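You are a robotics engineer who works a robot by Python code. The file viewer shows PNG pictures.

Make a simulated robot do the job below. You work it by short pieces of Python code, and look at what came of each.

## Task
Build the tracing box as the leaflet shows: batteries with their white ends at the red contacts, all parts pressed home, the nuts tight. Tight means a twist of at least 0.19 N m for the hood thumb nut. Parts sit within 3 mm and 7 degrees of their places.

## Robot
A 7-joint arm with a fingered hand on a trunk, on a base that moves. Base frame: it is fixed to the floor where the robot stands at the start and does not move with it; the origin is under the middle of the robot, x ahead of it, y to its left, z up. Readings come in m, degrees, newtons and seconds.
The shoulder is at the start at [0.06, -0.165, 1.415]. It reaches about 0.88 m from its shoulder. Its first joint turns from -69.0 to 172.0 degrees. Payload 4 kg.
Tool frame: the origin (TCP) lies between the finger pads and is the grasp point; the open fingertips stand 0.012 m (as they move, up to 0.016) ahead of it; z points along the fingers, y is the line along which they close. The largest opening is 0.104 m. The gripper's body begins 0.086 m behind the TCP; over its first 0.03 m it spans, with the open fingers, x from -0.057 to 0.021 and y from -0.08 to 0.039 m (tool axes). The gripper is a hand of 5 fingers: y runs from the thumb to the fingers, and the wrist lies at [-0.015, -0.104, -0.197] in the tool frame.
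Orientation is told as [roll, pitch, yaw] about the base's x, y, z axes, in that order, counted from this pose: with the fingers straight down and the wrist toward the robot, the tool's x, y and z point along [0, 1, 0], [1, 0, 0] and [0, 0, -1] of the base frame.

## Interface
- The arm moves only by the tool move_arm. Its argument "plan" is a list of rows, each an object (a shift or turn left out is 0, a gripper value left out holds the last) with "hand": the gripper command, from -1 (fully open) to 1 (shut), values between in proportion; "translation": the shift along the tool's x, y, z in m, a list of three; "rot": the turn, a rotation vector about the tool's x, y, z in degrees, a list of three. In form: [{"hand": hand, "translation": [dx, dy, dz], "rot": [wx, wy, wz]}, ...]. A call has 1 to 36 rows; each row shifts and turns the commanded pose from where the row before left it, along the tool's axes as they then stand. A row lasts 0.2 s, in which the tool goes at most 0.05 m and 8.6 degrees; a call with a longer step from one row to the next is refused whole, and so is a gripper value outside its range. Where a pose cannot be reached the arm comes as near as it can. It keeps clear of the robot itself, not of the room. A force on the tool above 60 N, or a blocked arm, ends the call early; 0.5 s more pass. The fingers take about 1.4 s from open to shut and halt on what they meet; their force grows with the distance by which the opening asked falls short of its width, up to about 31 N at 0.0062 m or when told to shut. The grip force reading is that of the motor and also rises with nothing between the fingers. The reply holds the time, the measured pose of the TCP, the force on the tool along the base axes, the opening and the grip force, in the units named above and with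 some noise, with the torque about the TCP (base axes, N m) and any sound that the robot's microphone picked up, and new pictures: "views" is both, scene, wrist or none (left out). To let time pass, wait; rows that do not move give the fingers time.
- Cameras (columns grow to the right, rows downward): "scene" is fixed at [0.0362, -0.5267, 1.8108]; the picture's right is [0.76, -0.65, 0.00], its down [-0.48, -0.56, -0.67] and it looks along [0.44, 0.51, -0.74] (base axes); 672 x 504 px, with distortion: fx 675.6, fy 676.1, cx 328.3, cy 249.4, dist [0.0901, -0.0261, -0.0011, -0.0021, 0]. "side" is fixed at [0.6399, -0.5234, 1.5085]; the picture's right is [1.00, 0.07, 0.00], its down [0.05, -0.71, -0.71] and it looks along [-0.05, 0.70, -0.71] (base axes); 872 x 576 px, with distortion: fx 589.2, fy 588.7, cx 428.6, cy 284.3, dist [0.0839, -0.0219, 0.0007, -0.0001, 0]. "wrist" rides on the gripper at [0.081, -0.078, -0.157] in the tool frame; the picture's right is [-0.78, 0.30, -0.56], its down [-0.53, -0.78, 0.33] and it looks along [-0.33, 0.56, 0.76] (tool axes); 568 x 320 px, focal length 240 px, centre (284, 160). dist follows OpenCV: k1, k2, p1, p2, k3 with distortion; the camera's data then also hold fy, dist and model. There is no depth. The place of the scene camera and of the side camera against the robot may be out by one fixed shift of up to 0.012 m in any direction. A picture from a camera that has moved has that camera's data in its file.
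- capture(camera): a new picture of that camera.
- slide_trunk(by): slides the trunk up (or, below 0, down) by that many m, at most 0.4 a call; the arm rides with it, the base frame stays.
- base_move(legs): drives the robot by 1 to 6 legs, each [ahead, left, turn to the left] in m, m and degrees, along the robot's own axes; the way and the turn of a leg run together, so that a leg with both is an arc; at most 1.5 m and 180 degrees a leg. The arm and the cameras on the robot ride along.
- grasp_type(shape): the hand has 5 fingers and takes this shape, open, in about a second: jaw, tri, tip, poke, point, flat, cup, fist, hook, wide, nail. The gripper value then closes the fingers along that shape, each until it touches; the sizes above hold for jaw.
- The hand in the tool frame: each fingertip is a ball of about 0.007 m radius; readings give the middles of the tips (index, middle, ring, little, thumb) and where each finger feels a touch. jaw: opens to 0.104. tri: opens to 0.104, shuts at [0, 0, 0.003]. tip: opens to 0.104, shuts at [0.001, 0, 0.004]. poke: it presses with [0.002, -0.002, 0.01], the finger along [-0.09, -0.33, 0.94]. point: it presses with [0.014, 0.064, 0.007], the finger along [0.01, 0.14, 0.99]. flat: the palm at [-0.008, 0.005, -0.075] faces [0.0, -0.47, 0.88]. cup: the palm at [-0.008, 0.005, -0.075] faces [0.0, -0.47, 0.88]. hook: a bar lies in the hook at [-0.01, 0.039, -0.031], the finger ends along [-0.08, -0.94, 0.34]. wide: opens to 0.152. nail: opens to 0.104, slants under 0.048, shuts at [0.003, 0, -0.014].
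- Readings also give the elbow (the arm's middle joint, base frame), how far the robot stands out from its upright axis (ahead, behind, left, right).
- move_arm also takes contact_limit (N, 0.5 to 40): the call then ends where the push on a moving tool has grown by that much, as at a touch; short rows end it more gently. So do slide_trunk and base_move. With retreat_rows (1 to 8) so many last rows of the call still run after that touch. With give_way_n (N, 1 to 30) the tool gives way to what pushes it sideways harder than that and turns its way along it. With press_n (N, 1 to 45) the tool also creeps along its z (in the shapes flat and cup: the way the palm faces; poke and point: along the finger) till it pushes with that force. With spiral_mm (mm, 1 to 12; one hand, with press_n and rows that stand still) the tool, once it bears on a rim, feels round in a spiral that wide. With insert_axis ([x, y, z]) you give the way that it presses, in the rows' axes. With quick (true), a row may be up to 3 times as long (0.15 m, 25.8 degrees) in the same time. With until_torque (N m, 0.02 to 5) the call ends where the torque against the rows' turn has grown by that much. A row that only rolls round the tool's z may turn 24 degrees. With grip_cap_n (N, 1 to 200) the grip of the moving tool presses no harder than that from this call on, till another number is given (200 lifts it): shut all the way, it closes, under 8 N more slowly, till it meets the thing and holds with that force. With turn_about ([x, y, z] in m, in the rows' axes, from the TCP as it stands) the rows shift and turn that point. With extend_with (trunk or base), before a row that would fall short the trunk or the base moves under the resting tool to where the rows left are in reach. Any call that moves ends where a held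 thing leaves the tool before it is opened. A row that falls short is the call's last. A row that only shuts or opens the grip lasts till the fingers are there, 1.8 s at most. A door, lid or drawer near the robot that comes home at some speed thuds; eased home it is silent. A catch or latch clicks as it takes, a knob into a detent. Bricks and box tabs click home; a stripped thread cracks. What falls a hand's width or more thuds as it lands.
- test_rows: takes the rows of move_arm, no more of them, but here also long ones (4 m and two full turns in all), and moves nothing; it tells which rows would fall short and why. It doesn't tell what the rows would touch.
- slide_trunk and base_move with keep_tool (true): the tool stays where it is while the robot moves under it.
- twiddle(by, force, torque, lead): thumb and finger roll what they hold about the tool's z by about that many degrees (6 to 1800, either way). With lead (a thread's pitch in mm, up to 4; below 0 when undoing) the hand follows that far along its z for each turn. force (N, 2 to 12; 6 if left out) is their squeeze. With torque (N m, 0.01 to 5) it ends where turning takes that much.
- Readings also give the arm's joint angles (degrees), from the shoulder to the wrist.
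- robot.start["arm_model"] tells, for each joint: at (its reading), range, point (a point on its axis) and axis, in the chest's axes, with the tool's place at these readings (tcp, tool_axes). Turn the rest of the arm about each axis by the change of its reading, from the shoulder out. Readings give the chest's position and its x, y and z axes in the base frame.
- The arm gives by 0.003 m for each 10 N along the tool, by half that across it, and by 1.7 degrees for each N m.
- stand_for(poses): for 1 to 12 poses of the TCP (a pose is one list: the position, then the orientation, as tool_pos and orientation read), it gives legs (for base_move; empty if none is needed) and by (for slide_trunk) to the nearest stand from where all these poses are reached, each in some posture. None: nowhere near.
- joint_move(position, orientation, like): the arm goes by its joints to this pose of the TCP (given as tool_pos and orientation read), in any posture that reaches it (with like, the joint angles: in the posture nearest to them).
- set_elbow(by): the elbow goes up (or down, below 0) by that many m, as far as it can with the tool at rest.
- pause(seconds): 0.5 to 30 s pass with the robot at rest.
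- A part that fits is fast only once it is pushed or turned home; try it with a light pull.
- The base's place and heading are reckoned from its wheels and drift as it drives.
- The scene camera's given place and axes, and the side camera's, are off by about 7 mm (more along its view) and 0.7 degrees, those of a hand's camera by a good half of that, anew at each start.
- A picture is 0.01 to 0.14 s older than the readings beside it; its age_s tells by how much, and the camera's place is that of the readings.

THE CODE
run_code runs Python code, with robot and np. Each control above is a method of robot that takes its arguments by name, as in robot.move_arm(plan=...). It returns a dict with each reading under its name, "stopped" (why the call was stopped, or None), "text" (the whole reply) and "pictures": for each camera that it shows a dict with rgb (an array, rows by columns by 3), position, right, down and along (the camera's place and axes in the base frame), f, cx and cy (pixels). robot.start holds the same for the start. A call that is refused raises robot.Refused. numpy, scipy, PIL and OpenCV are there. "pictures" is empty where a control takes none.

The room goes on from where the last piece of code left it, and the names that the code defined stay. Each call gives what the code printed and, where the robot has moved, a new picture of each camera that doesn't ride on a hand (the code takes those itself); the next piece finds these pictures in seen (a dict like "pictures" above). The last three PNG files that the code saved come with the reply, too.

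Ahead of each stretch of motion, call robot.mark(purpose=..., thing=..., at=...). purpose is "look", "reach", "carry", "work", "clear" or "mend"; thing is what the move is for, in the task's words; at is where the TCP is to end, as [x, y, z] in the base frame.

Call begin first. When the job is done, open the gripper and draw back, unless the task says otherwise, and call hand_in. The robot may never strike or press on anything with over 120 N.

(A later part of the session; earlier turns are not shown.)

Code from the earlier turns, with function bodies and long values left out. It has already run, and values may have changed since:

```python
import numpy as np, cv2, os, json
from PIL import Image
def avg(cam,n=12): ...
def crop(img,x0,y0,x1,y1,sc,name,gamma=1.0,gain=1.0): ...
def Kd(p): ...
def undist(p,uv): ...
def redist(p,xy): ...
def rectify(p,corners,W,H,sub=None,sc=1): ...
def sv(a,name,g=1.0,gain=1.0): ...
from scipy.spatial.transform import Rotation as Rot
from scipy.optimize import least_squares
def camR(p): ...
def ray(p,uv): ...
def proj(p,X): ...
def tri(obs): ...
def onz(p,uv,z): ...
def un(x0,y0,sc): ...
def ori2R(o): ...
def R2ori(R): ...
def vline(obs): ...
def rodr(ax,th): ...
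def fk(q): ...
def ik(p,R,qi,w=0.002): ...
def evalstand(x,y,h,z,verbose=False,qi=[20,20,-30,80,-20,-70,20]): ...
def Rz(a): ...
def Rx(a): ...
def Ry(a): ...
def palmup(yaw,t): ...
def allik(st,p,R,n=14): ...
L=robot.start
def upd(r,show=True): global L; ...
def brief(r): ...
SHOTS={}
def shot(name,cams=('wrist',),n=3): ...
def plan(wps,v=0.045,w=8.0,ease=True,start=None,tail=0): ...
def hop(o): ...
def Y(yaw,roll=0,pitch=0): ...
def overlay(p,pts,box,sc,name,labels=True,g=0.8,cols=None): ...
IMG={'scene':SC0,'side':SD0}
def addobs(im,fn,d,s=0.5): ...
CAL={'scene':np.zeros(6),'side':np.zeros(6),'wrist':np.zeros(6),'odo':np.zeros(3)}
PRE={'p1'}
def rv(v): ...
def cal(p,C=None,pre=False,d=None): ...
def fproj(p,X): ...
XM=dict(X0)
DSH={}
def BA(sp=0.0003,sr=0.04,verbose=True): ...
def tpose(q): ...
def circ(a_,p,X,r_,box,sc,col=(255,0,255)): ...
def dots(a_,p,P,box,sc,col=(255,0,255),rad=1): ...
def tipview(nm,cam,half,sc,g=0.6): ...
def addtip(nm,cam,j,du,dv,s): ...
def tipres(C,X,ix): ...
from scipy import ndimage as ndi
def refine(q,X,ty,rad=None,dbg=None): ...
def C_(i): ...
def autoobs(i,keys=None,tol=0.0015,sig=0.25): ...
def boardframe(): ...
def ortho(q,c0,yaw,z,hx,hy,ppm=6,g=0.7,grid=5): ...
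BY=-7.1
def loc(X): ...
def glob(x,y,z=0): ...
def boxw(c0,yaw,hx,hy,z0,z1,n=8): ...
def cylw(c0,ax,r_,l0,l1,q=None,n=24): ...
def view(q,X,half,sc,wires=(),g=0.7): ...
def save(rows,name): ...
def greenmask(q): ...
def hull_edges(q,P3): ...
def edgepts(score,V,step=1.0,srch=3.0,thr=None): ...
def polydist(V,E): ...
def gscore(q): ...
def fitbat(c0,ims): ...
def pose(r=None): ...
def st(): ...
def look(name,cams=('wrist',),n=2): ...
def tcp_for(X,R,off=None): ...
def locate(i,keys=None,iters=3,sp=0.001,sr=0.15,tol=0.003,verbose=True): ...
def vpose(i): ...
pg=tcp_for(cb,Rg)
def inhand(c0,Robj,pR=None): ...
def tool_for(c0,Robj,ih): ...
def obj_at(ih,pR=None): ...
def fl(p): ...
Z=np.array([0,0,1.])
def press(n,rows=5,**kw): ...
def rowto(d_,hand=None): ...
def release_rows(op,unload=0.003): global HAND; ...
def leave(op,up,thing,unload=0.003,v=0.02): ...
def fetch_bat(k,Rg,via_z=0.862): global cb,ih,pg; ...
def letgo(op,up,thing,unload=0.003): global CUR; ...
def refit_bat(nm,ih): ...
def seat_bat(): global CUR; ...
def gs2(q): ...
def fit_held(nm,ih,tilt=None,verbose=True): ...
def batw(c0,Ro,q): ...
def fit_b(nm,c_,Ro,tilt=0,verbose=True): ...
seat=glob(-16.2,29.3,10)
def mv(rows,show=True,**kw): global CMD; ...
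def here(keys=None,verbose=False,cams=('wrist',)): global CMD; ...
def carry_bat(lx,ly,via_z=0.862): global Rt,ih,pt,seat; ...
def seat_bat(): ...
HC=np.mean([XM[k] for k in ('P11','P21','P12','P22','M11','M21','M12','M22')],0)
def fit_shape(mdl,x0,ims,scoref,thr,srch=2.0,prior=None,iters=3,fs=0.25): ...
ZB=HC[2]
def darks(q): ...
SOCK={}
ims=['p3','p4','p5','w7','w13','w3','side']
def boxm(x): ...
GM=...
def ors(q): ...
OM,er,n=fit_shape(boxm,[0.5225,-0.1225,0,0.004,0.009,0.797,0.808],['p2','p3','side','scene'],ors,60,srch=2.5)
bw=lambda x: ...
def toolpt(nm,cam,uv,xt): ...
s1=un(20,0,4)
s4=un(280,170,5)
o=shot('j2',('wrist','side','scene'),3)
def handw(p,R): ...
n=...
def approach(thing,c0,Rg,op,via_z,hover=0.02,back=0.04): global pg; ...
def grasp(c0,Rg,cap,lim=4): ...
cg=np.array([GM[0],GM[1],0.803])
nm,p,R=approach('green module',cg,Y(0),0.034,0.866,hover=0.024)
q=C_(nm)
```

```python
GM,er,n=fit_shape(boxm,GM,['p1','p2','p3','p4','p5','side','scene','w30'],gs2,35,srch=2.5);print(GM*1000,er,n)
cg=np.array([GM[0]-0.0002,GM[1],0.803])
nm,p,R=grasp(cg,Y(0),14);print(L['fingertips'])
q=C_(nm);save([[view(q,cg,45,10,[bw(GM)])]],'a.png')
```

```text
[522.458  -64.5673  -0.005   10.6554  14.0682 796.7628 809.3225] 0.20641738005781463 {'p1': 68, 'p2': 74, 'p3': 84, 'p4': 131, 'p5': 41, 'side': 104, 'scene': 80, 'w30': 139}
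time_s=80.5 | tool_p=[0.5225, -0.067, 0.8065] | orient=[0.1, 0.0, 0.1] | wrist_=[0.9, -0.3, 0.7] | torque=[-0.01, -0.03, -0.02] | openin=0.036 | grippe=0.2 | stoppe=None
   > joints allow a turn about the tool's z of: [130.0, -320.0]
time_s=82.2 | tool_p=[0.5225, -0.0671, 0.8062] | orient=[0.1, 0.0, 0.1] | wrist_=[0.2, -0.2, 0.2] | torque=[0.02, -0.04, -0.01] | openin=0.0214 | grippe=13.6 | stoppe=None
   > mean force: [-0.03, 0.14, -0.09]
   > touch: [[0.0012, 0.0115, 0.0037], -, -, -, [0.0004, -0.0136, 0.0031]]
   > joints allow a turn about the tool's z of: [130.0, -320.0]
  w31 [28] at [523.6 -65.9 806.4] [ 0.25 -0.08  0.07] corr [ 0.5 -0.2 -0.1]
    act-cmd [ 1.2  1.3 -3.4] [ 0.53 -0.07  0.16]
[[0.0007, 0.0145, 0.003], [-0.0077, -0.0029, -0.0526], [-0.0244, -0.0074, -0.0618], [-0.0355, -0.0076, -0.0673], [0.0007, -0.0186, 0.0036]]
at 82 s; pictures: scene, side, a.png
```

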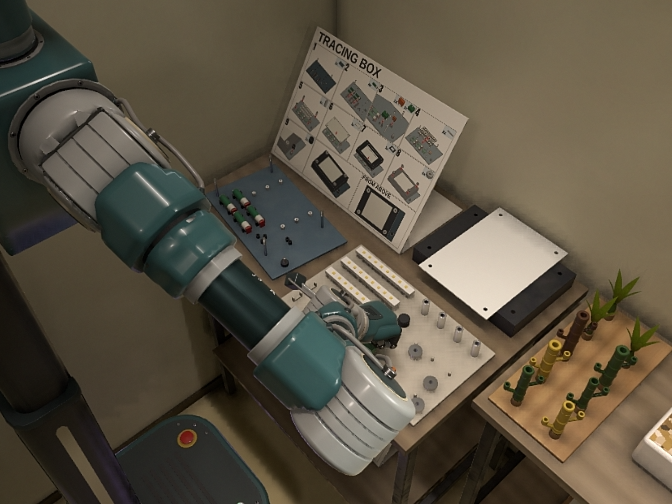

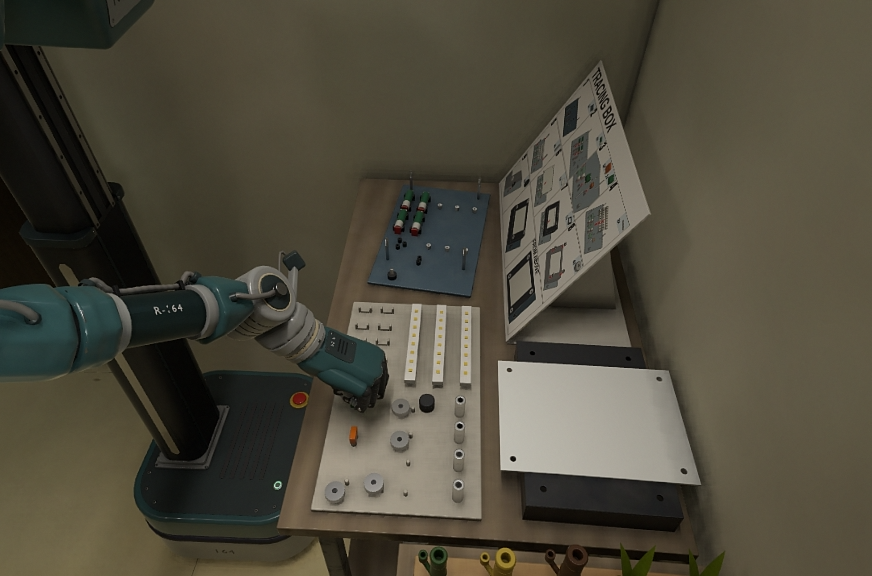

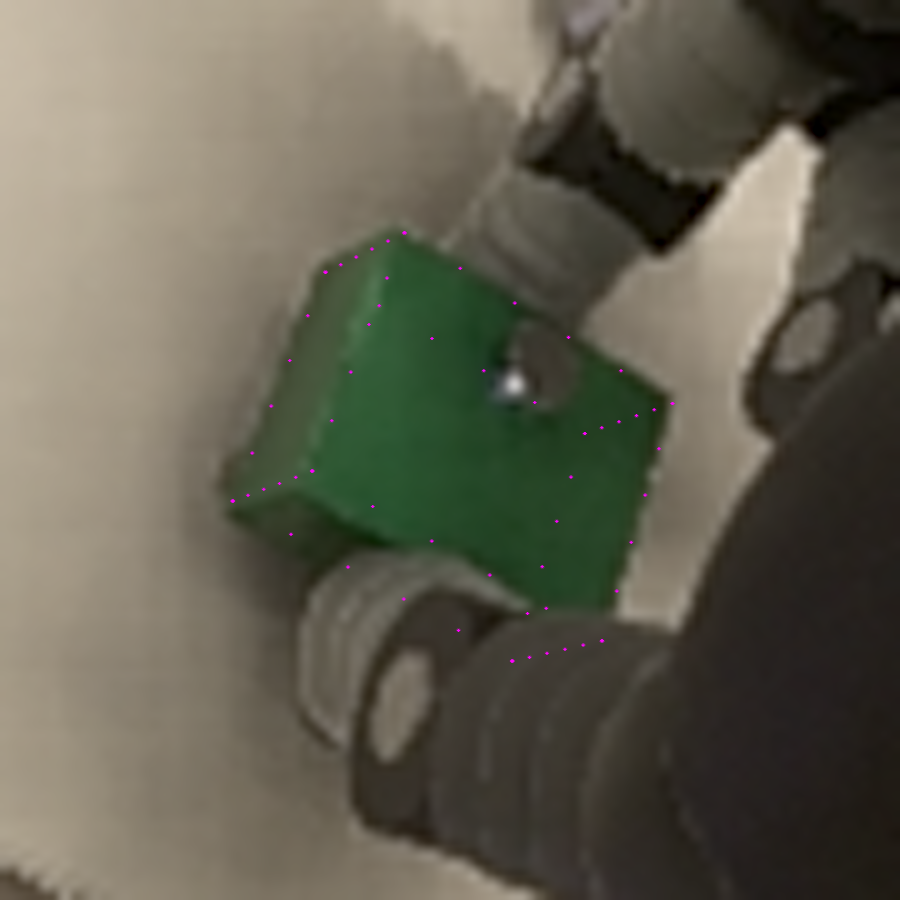

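```python
pR_g=CUR; seatG=glob(-1.75,-89.3,13.5)
ih=inhand(cg,np.eye(3));pt,Rt=tool_for(seatG,Rz(BY),ih)
robot.mark(purpose='carry',thing='green module',at=fl(pt));p,R=CUR
r=mv(plan([(p+Z*0.014,R,None,0.007),(p+Z*0.06,R,None,0.025)],start=CUR,tail=1))
nm,p,R=here(cams=('wrist','side'));c_,Ro=obj_at(ih);q=C_(nm)
GH=(GM[3]*1000,GM[4]*1000,(GM[5]-cg[2])*1000,(GM[6]-cg[2])*1000)
def objbox(c_,Ro,H,n=6): return boxw(np.zeros(3),0,*H,n)@Ro.T+c_
save([[view(q,c_-Z*0.03,55,9,[objbox(c_,Ro,GH)])]],'a.png')
Image.fromarray(np.hstack([ortho(q,cg,0,z_,20,20,14,grid=5) for z_ in (0.7872,0.797)])).save('b.png')
```

```text
time_s=83.7 | tool_p=[0.521, -0.0668, 0.8666] | orient=[-0.3, 0.4, 0.0] | wrist_=[-0.7, 0.0, -0.2] | torque=[-0.01, 0.03, 0.01] | openin=0.0211 | grippe=14.4 | stoppe=None
   > touch: [[0.0017, 0.0111, 0.0038], -, -, -, [0.0006, -0.0133, 0.0029]]
   > joints allow a turn about the tool's z of: [110.0, -40.0]
  w32 [31] at [521.3 -66.2 866.3] [-0.08  0.27  0.03] corr [ 0.4  0.  -0.5]
    act-cmd [-1.1  0.5 -3.5] [0.2  0.28 0.12]
at 84 s; pictures: scene, side, a.png, b.png
```

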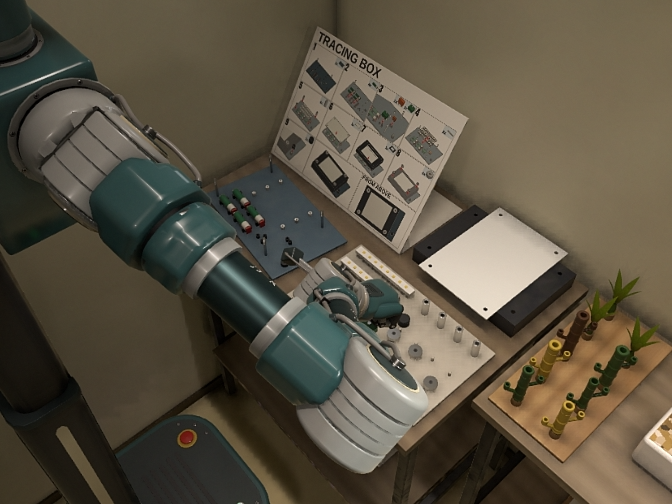

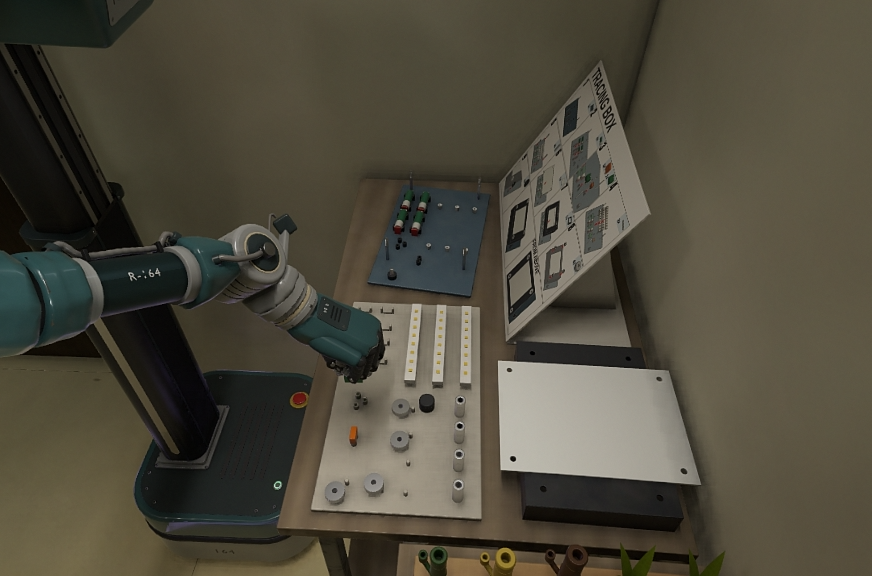

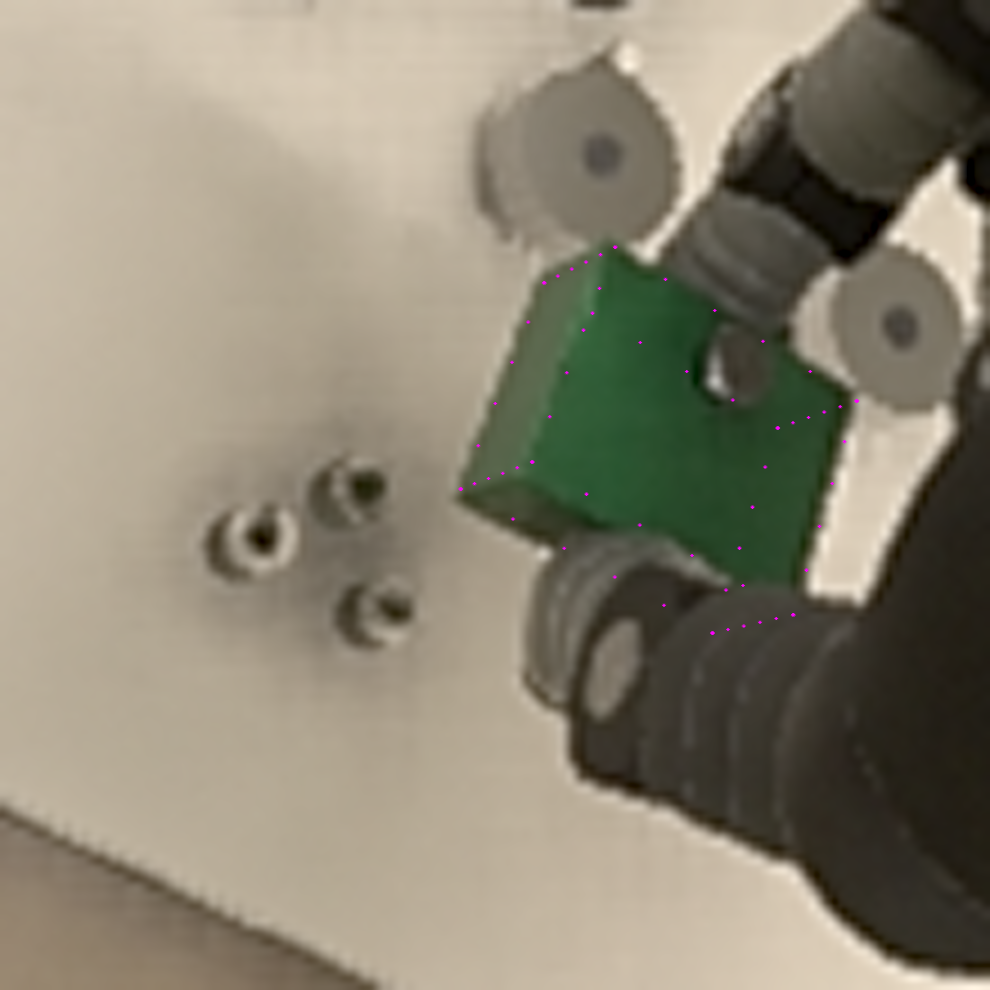

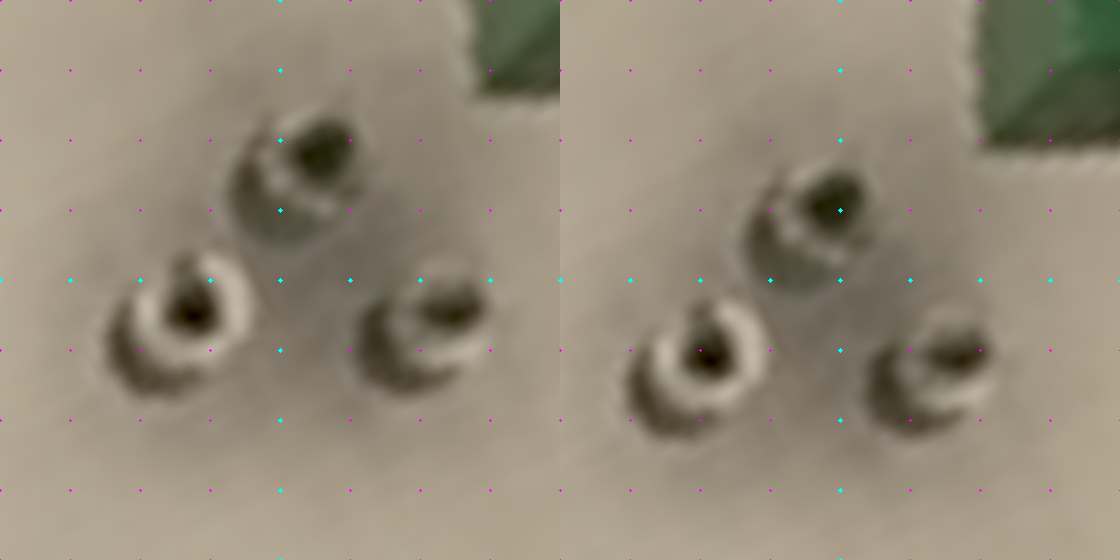

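```python
P0=np.array([cg[0]+0.0009,cg[1]-0.0001,0.7947]);ih=inhand(P0,np.eye(3),pR_g);bodyoff=cg-P0
seat=glob(-1.75,-89.3,7.5);pt,Rt=tool_for(seat,Rz(BY),ih);print(pt,R2ori(Rt))
p,R=CUR
mv(plan([(np.r_[pt[0]+0.012,0.19,0.872],Rt,None,0.045),(np.r_[pt[0],pt[1]-0.005,0.864],Rt,None,0.035),(pt+Z*0.035,Rt,None,0.025),(pt+Z*0.014,Rt,None,0.012)],start=CUR,tail=1))
nm,p,R=here(verbose=True);c_,Ro=obj_at(ih);q=C_(nm);print(loc(c_),R2ori(R))
sockw=np.vstack([cylw(np.r_[s_[:2],ZB],Z,0.004,0,0.0075,n=14) for s_ in SOCK.values()])
save([[view(q,p,45,10,[objbox(c_+Ro@bodyoff,Ro,GH),sockw])]],'a.png')
overlay(IMG[nm],IMG[nm]['ob'],(0,0,568,320),2,'b.png');
```

```text
[0.5482 0.2723 0.8075] [ 0.2498 -0.0831 -7.0308]
time_s=86.4 | tool_p=[0.5509, 0.2722, 0.8227] | orient=[0.1, -0.3, -7.1] | wrist_=[1.1, 0.3, 0.7] | torque=[-0.02, 0.0, 0.0] | openin=0.0202 | grippe=14.3 | stoppe=None
   > touch: [[-0.0002, 0.0117, 0.0041], -, -, -, [0.0003, -0.0128, 0.0027]]
   > joints allow a turn about the tool's z of: [70.0, -100.0]
w33 ['s1L', 's2L', 's3L', 's1R', 's2R', 's3R'] rms px 0.1 d [ 0.1909  0.0638 -0.3654] [0.0012 0.0024 0.008 ]
  w33 [6] at [551.2 272.  821.8] [ 0.15 -0.31 -7.11] corr [ 0.2  0.1 -0.4]
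    act-cmd [ 1.   0.4 -2.1] [0.07 0.08 0.04]
[  1.3498 -89.1888  21.8334] [ 0.1486 -0.3054 -7.1128]
at 86 s; pictures: scene, side, a.png, b.png
```

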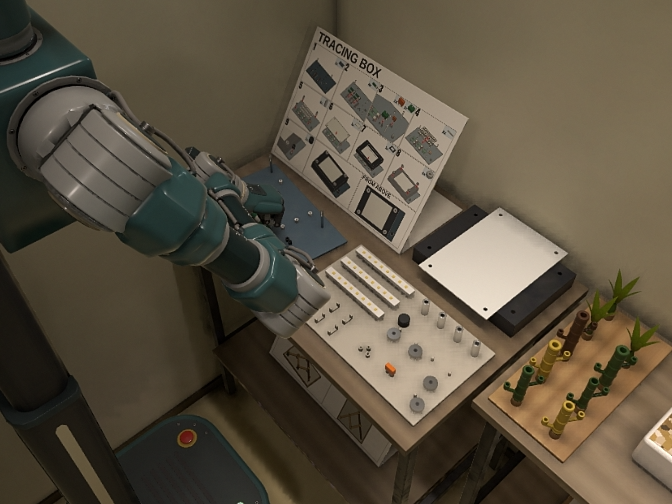

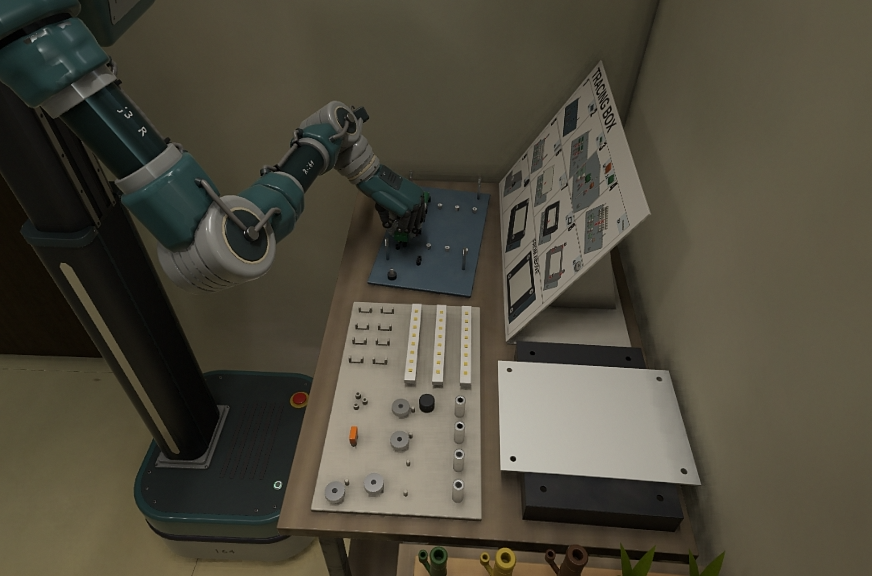

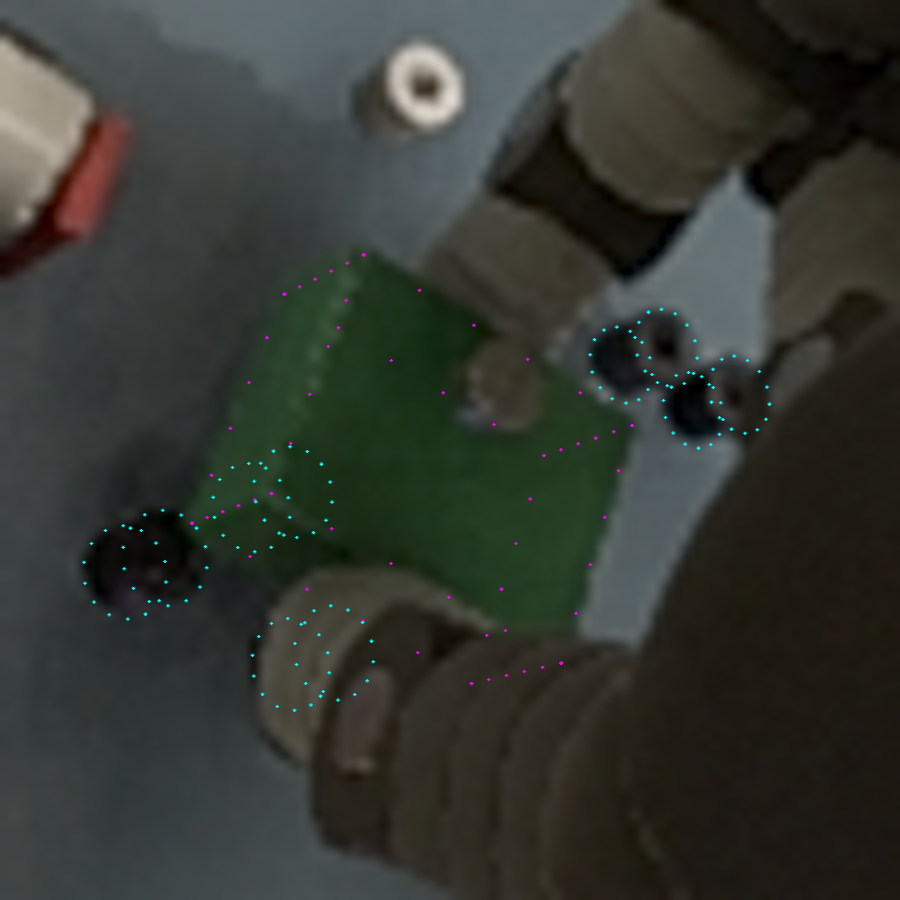

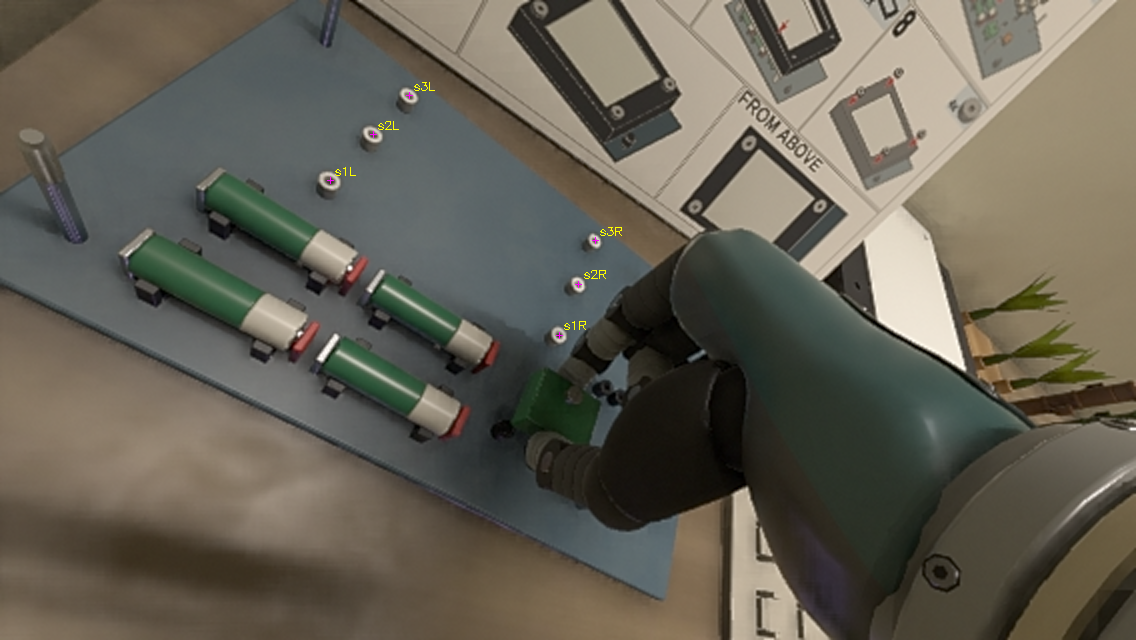

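```python
def align(h,v=0.003,**kw):
    """bring the held thing's reference point to h above its seat"""
    pt,Rt=tool_for(seat,Rseat,ih)
    r=mv(plan([(pt+Z*h,Rt,None,v)],start=CUR,ease=False,tail=0 if kw else 1),**kw)
    return report()
def report():
    nm,p,R=here();c_,Ro=obj_at(ih);e_=Rz(BY).T@(c_-seat)*1000
    print('  err',np.round(e_,2),np.round(np.degrees(Rot.from_matrix(Ro@Rseat.T).as_rotvec()),2));return nm,e_
Rseat=Rz(BY)
robot.mark(purpose='work',thing='green module',at=fl(pt))
nm,e_=align(0.009)
```

```text
time_s=87.4 | tool_p=[0.5482, 0.2728, 0.8174] | orient=[0.1, -0.3, -7.1] | wrist_=[0.6, -0.6, 0.2] | torque=[0.01, 0.0, 0.0] | openin=0.0202 | grippe=13.5 | stoppe=None
   > touch: [[-0.0002, 0.01, 0.0037], -, -, -, [-0.0001, -0.0138, 0.0013]]
   > joints allow a turn about the tool's z of: [70.0, -100.0]
  w34 [8] at [548.4 273.1 816.4] [ 0.13 -0.33 -7.16] corr [ 0.   0.4 -0.6]
    act-cmd [ 1.2  1.3 -2.2] [-0.08 -0.15 -0.09]
  err [0.15 0.84 8.94] [-0.15 -0.23 -0.13]
at 87 s; pictures: scene, side
```

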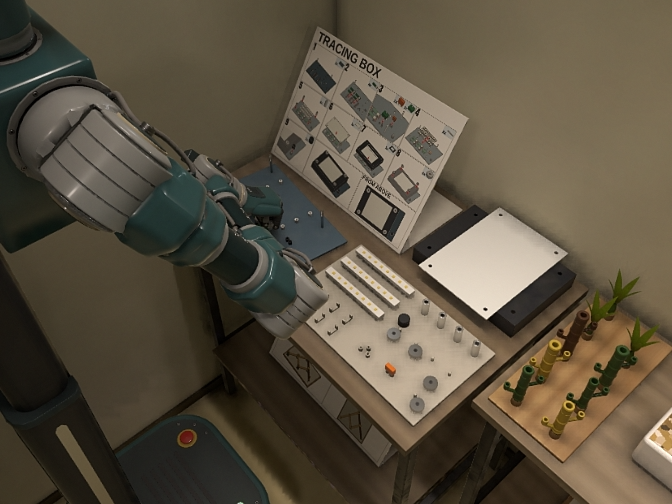

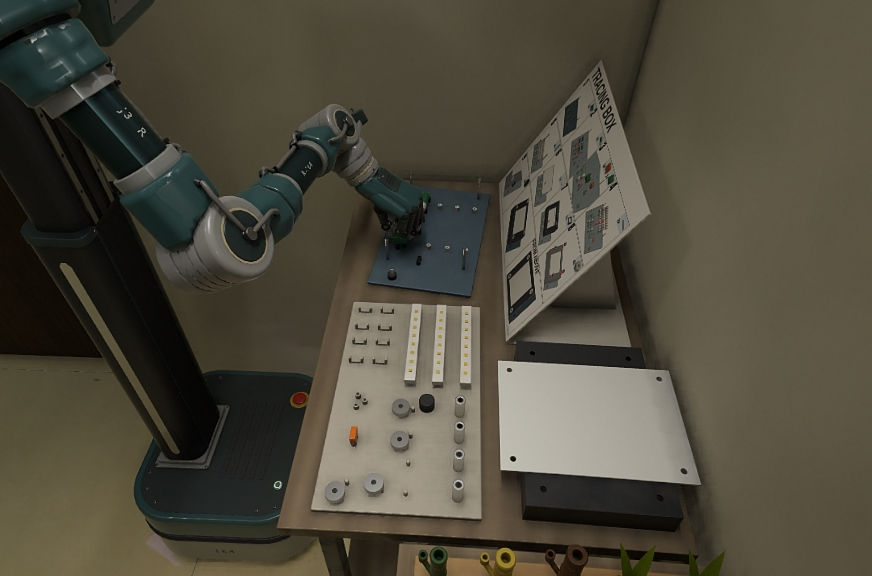

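```python
def lower(to=-0.001,lim=3,v=0.003):
    p,R=CUR;c_,_=obj_at(ih);d_=seat-c_
    r=mv(plan([(p+[d_[0],d_[1],-0.001],R,None,v),(p+d_+Z*to,R,None,v)],start=CUR,ease=False),contact_limit=lim)
    return report()
nm,e_=lower();q=C_(nm);c_,Ro=obj_at(ih)
save([[view(q,CUR[0],45,10,[objbox(c_+Ro@bodyoff,Ro,GH),sockw],g=0.5)]],'a.png')
```

```text
time_s=88.7 | tool_p=[0.5471, 0.2726, 0.8134] | orient=[0.1, -0.3, -7.1] | wrist_=[0.1, 0.3, -0.7] | torque=[0.02, -0.02, 0.02] | openin=0.02 | grippe=14.1 | stoppe=stopped in row 4: the force on the tool changed by as much as was asked; the commanded pose now lies on the row's line, as far along as the tool got
   > touch: [[0.0001, 0.0114, 0.0038], -, -, -, [-0.0002, -0.0132, 0.0019]]
   > joints allow a turn about the tool's z of: [60.0, -100.0]
   > stopped in row 4: the force on the tool changed by as much as was asked; the commanded pose now lies on the row's line, as far along as the tool got
  w35 [8] at [548.  272.4 812.9] [ 0.13 -0.31 -7.1 ] corr [ 0.4 -0.1 -0.3]
    cmd reset
  err [-0.14  0.04  5.39] [-0.14 -0.21 -0.07]
at 89 s; pictures: scene, side, a.png
```

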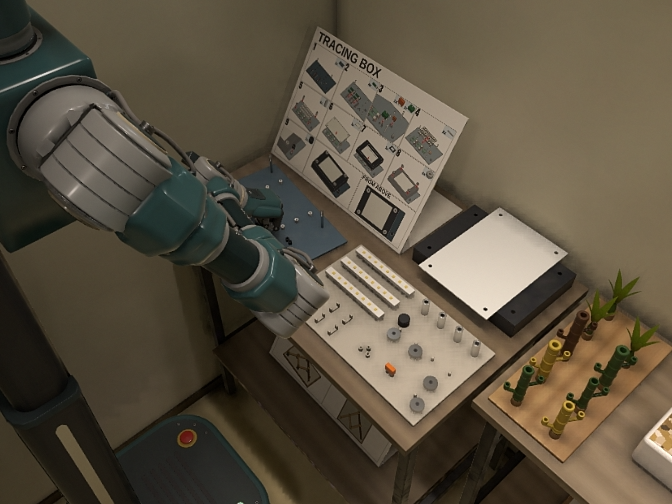

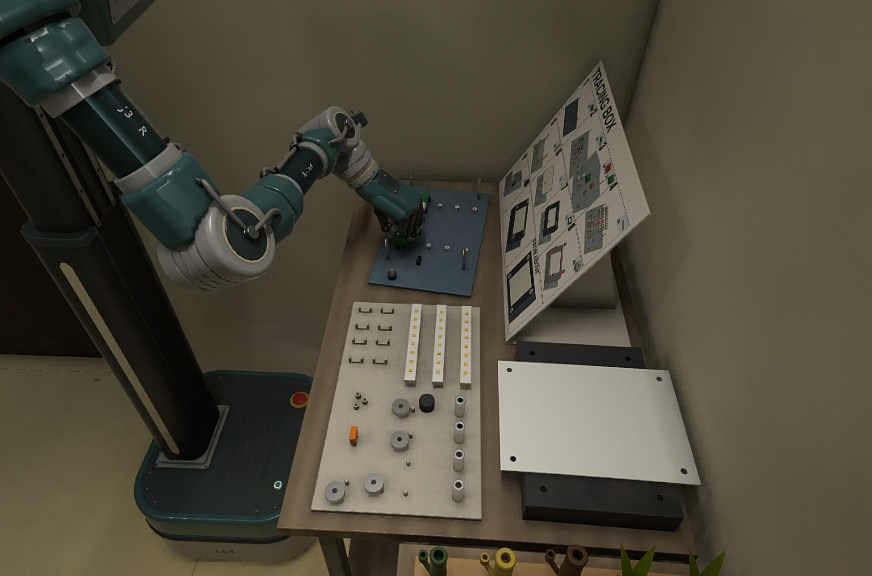

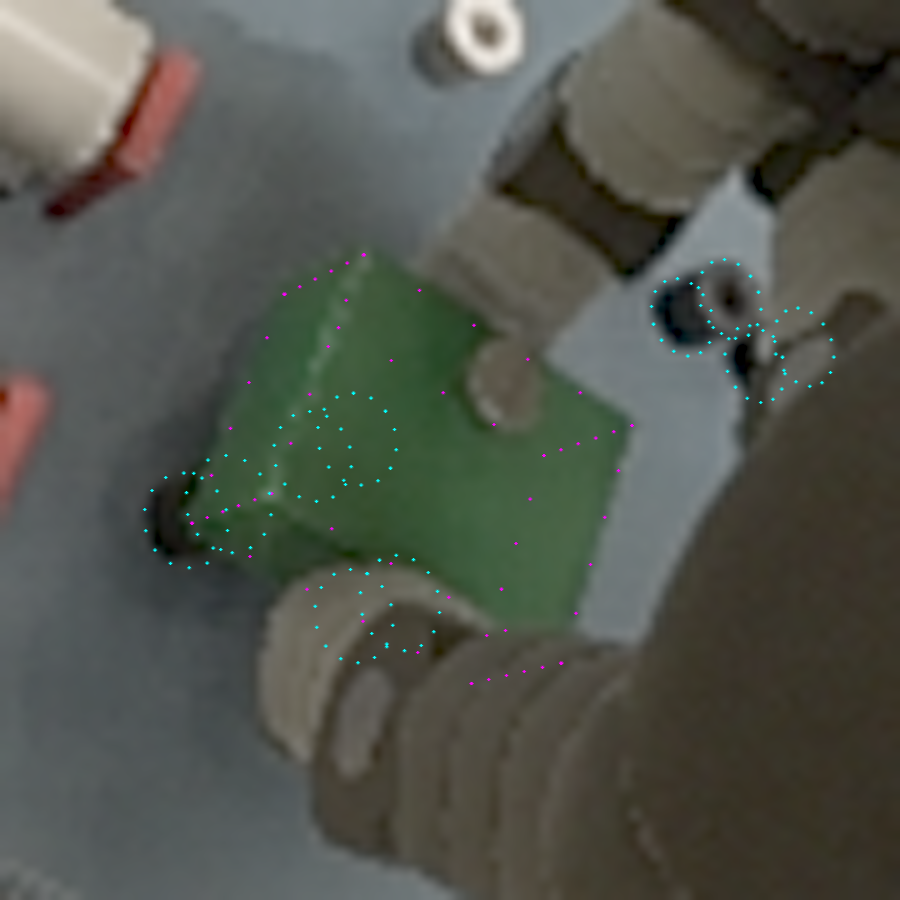

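```python
r=press(14,6);nm,e_=report();q=C_(nm);c_,Ro=obj_at(ih)
save([[view(q,CUR[0],45,10,[objbox(seat+Rseat@bodyoff,Rseat,GH)],g=0.5)]],'a.png')
```

```text
time_s=90.3 | tool_p=[0.5484, 0.2733, 0.8082] | orient=[0.2, -0.4, -7.1] | wrist_=[-2.2, 0.2, 12.7] | torque=[0.02, 0.03, -0.01] | openin=0.0202 | grippe=13.9 | stoppe=None
   > mean force: [-0.82, 0.39, 10.41]
   > touch: [[0.0, 0.011, 0.0046], -, -, -, [-0.0002, -0.013, 0.0015]]
   > joints allow a turn about the tool's z of: [60.0, -100.0]
  w36 [8] at [548.4 273.1 808.3] [ 0.29 -0.47 -7.12] corr [-0.4  0.1 -0.2]
    cmd reset
  err [0.16 0.85 0.81] [-0.   -0.39 -0.09]
at 90 s; pictures: scene, side, a.png
```

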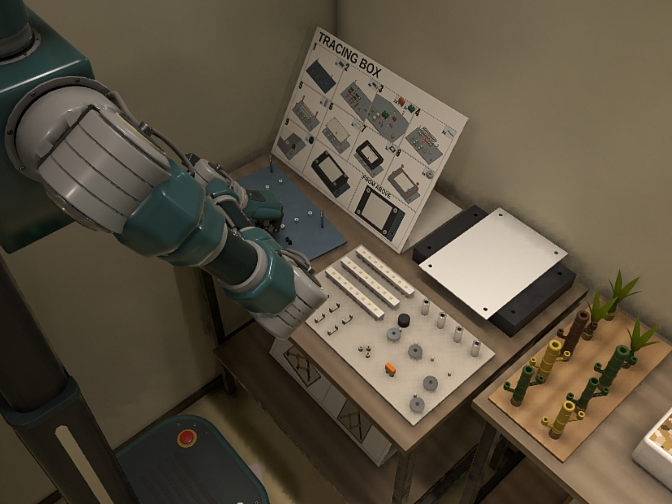

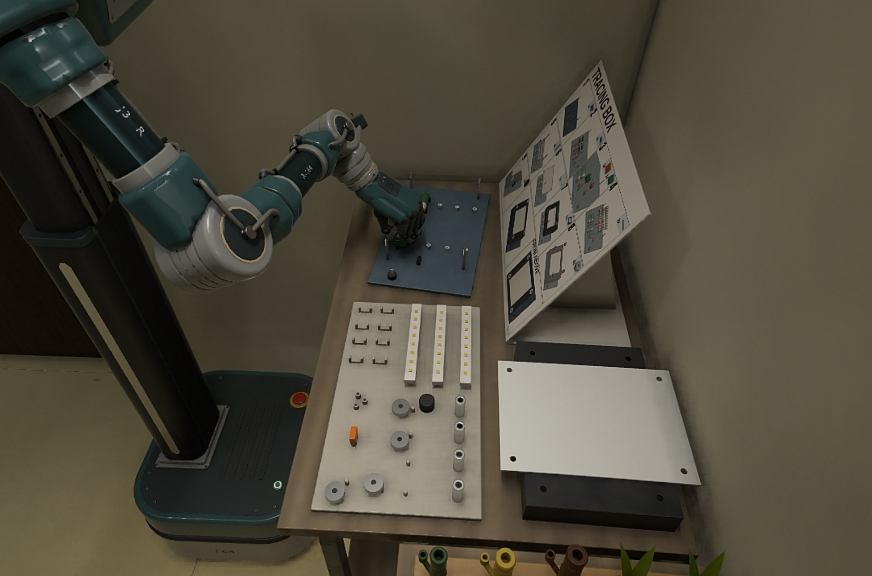

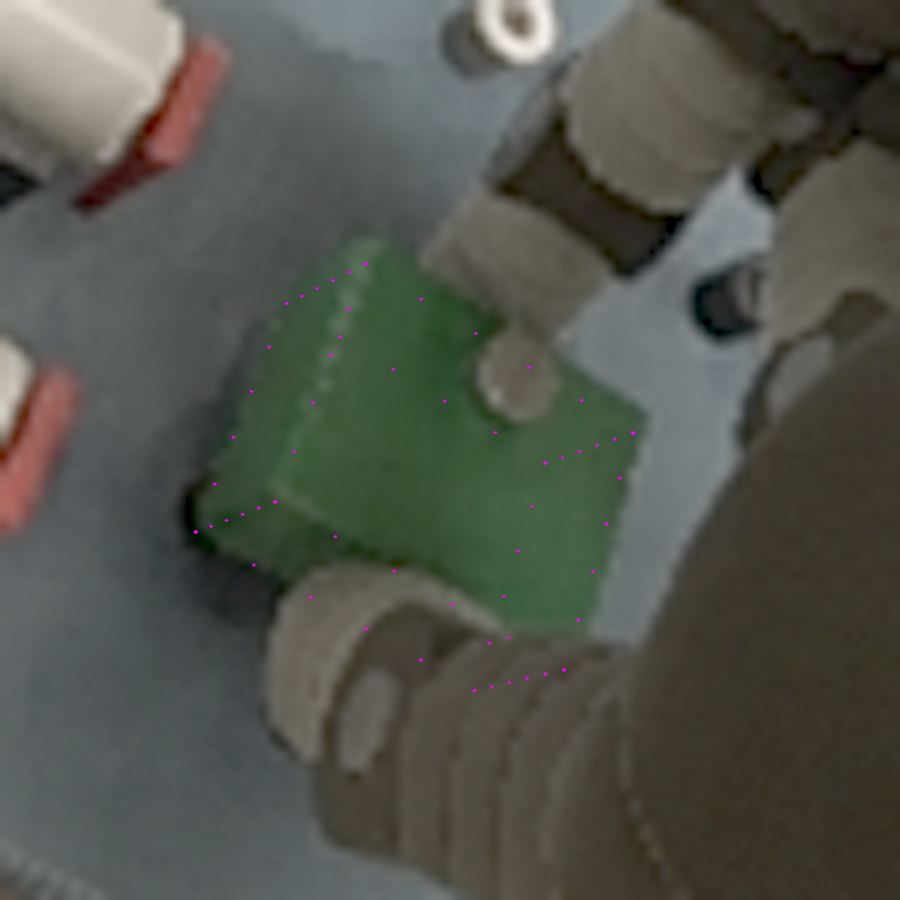

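```python
r=press(22,7,grip_cap_n=22);nm,e_=report();q=C_(nm);c_,Ro=obj_at(ih)
o=shot('j3',('side','scene'),4)
save([[view(q,CUR[0],45,10,[objbox(seat+Rseat@bodyoff,Rseat,GH)],g=0.5)]],'a.png')
save([[view(cal(o['side']),seat,20,20,[objbox(seat+Rseat@bodyoff,Rseat,GH),sockw],g=0.5)]],'b.png')
```

```text
time_s=91.9 | tool_p=[0.5483, 0.2729, 0.8055] | orient=[0.7, -0.2, -7.3] | wrist_=[-3.1, -3.9, 21.3] | torque=[0.0, 0.03, -0.13] | openin=0.0199 | grippe=22.1 | stoppe=None
   > mean force: [-1.97, -2.51, 18.36]
   > touch: [[0.0008, 0.0118, 0.0038], -, -, -, [0.0002, -0.0127, 0.0015]]
   > joints allow a turn about the tool's z of: [60.0, -100.0]
   > heard: snap
  w37 [9] at [548.3 272.9 804.4] [ 0.69 -0.24 -7.38] corr [-0.6  0.6 -0.8]
    cmd reset
  err [ 0.03  0.72 -3.11] [ 0.41 -0.21 -0.35]
at 92 s; pictures: scene, side, a.png, b.png
```

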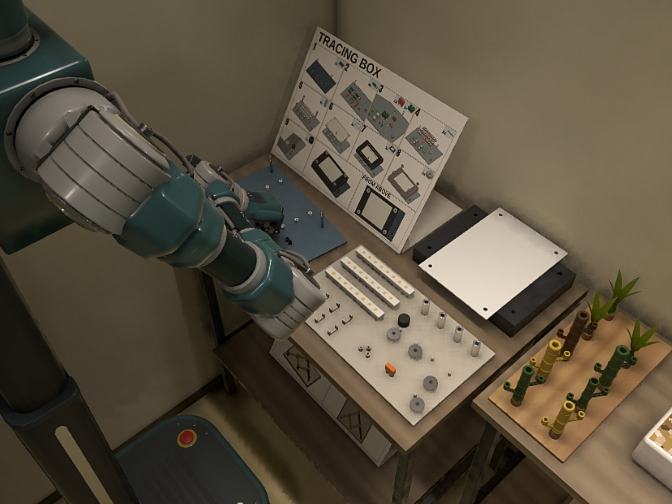

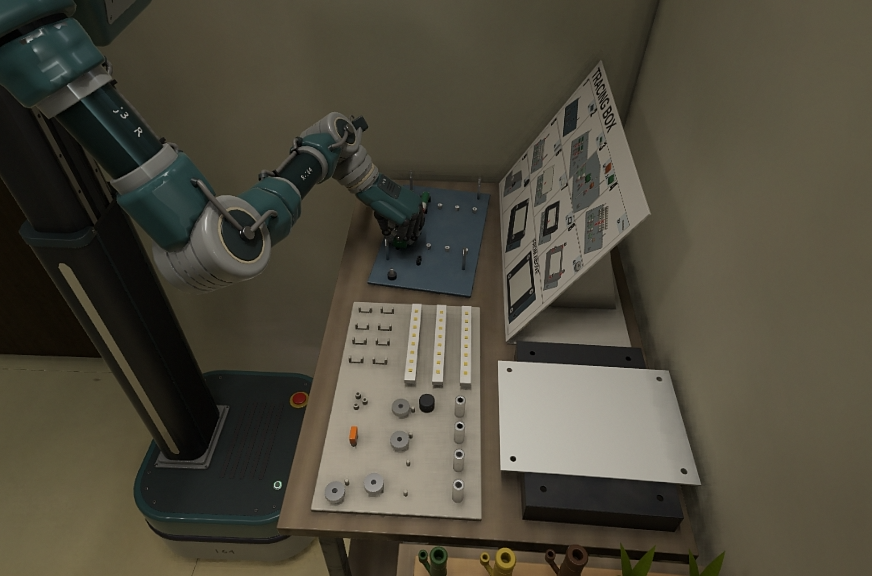

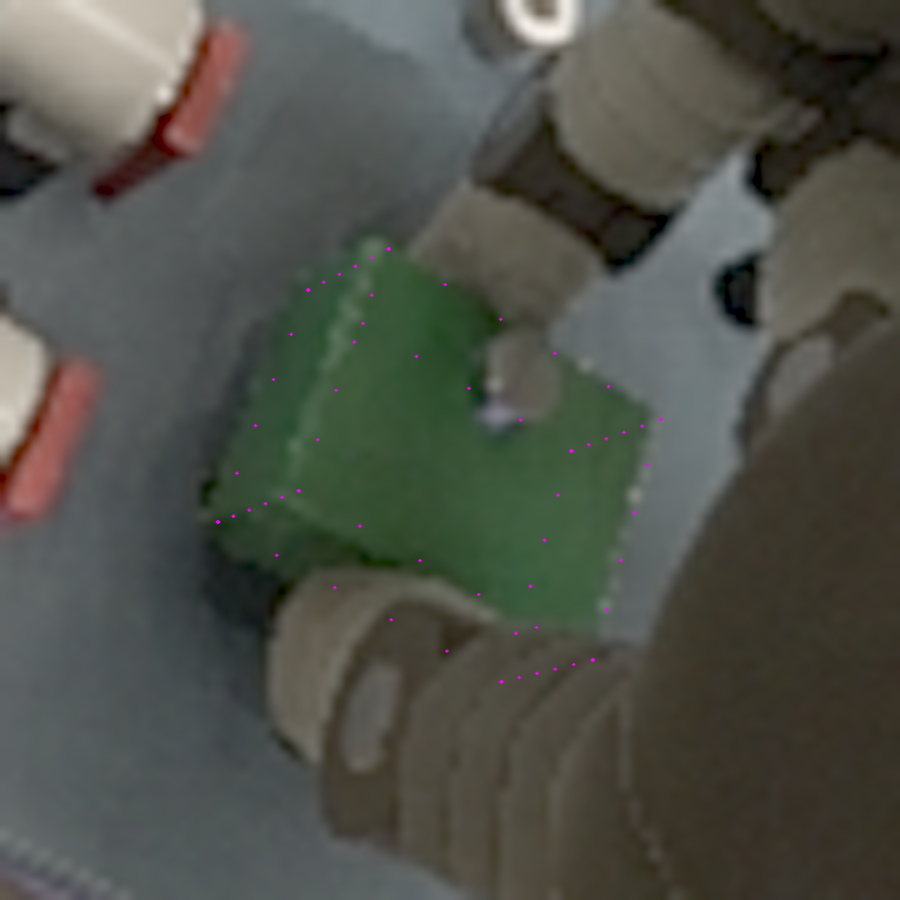

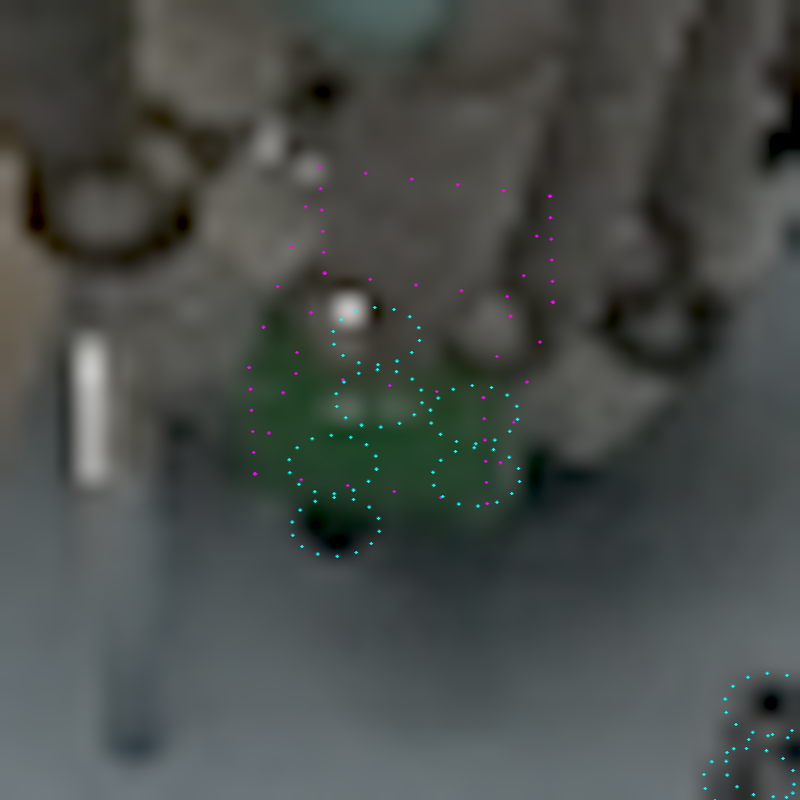

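```python
CMD=None
nm,p,R=letgo(0.031,0.03,'green module',unload=0.006)
save([[view(C_(nm),seat,45,10,[objbox(seat+Rseat@bodyoff-Z*0.0015,Rseat,GH)],g=0.5)]],'b.png')
co=np.array([OM[0],OM[1],0.8035])
nm,p,R=approach('orange module',co,Y(0),0.021,0.866,hover=0.022)
OM,er,n=fit_shape(boxm,OM,['p2','p3','side','scene',nm],ors,60,srch=2.5);print(OM*1000,er,n)
q=C_(nm);save([[view(q,co,35,13,[bw(OM)])]],'a.png')
```

```text
time_s=94.0 | tool_p=[0.5482, 0.2708, 0.8286] | orient=[0.5, 0.1, -7.3] | wrist_=[-0.1, -0.1, -0.1] | torque=[-0.05, 0.0, 0.03] | openin=0.0335 | grippe=0.1 | stoppe=None
   > joints allow a turn about the tool's z of: [60.0, -100.0]
  w38 [9] at [548.7 271.3 829.2] [ 0.42  0.1  -7.18] corr [-0.2  0.1 -0.1]
    cmd reset
time_s=97.2 | tool_p=[0.5187, -0.1232, 0.8308] | orient=[-0.1, 0.0, 0.0] | wrist_=[0.2, -0.1, 0.3] | torque=[0.01, 0.0, 0.0] | openin=0.0194 | grippe=0.0 | stoppe=None
   > joints allow a turn about the tool's z of: [140.0, -30.0]
  w39 [25] at [ 520.8 -123.1  830.9] [ 0.1  -0.11 -0.08] corr [ 0.7 -0.2 -0.4]
    act-cmd [-1.6  1.7  1.7] [ 0.1  -0.11 -0.08]
[ 522.2949 -124.1231    0.6387    3.373     8.7237  796.5423  809.278 ] 0.17325531652817006 {'p2': 40, 'p3': 43, 'side': 62, 'scene': 46, 'w39': 92}
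at 97 s; pictures: scene, side, b.png, a.png
```

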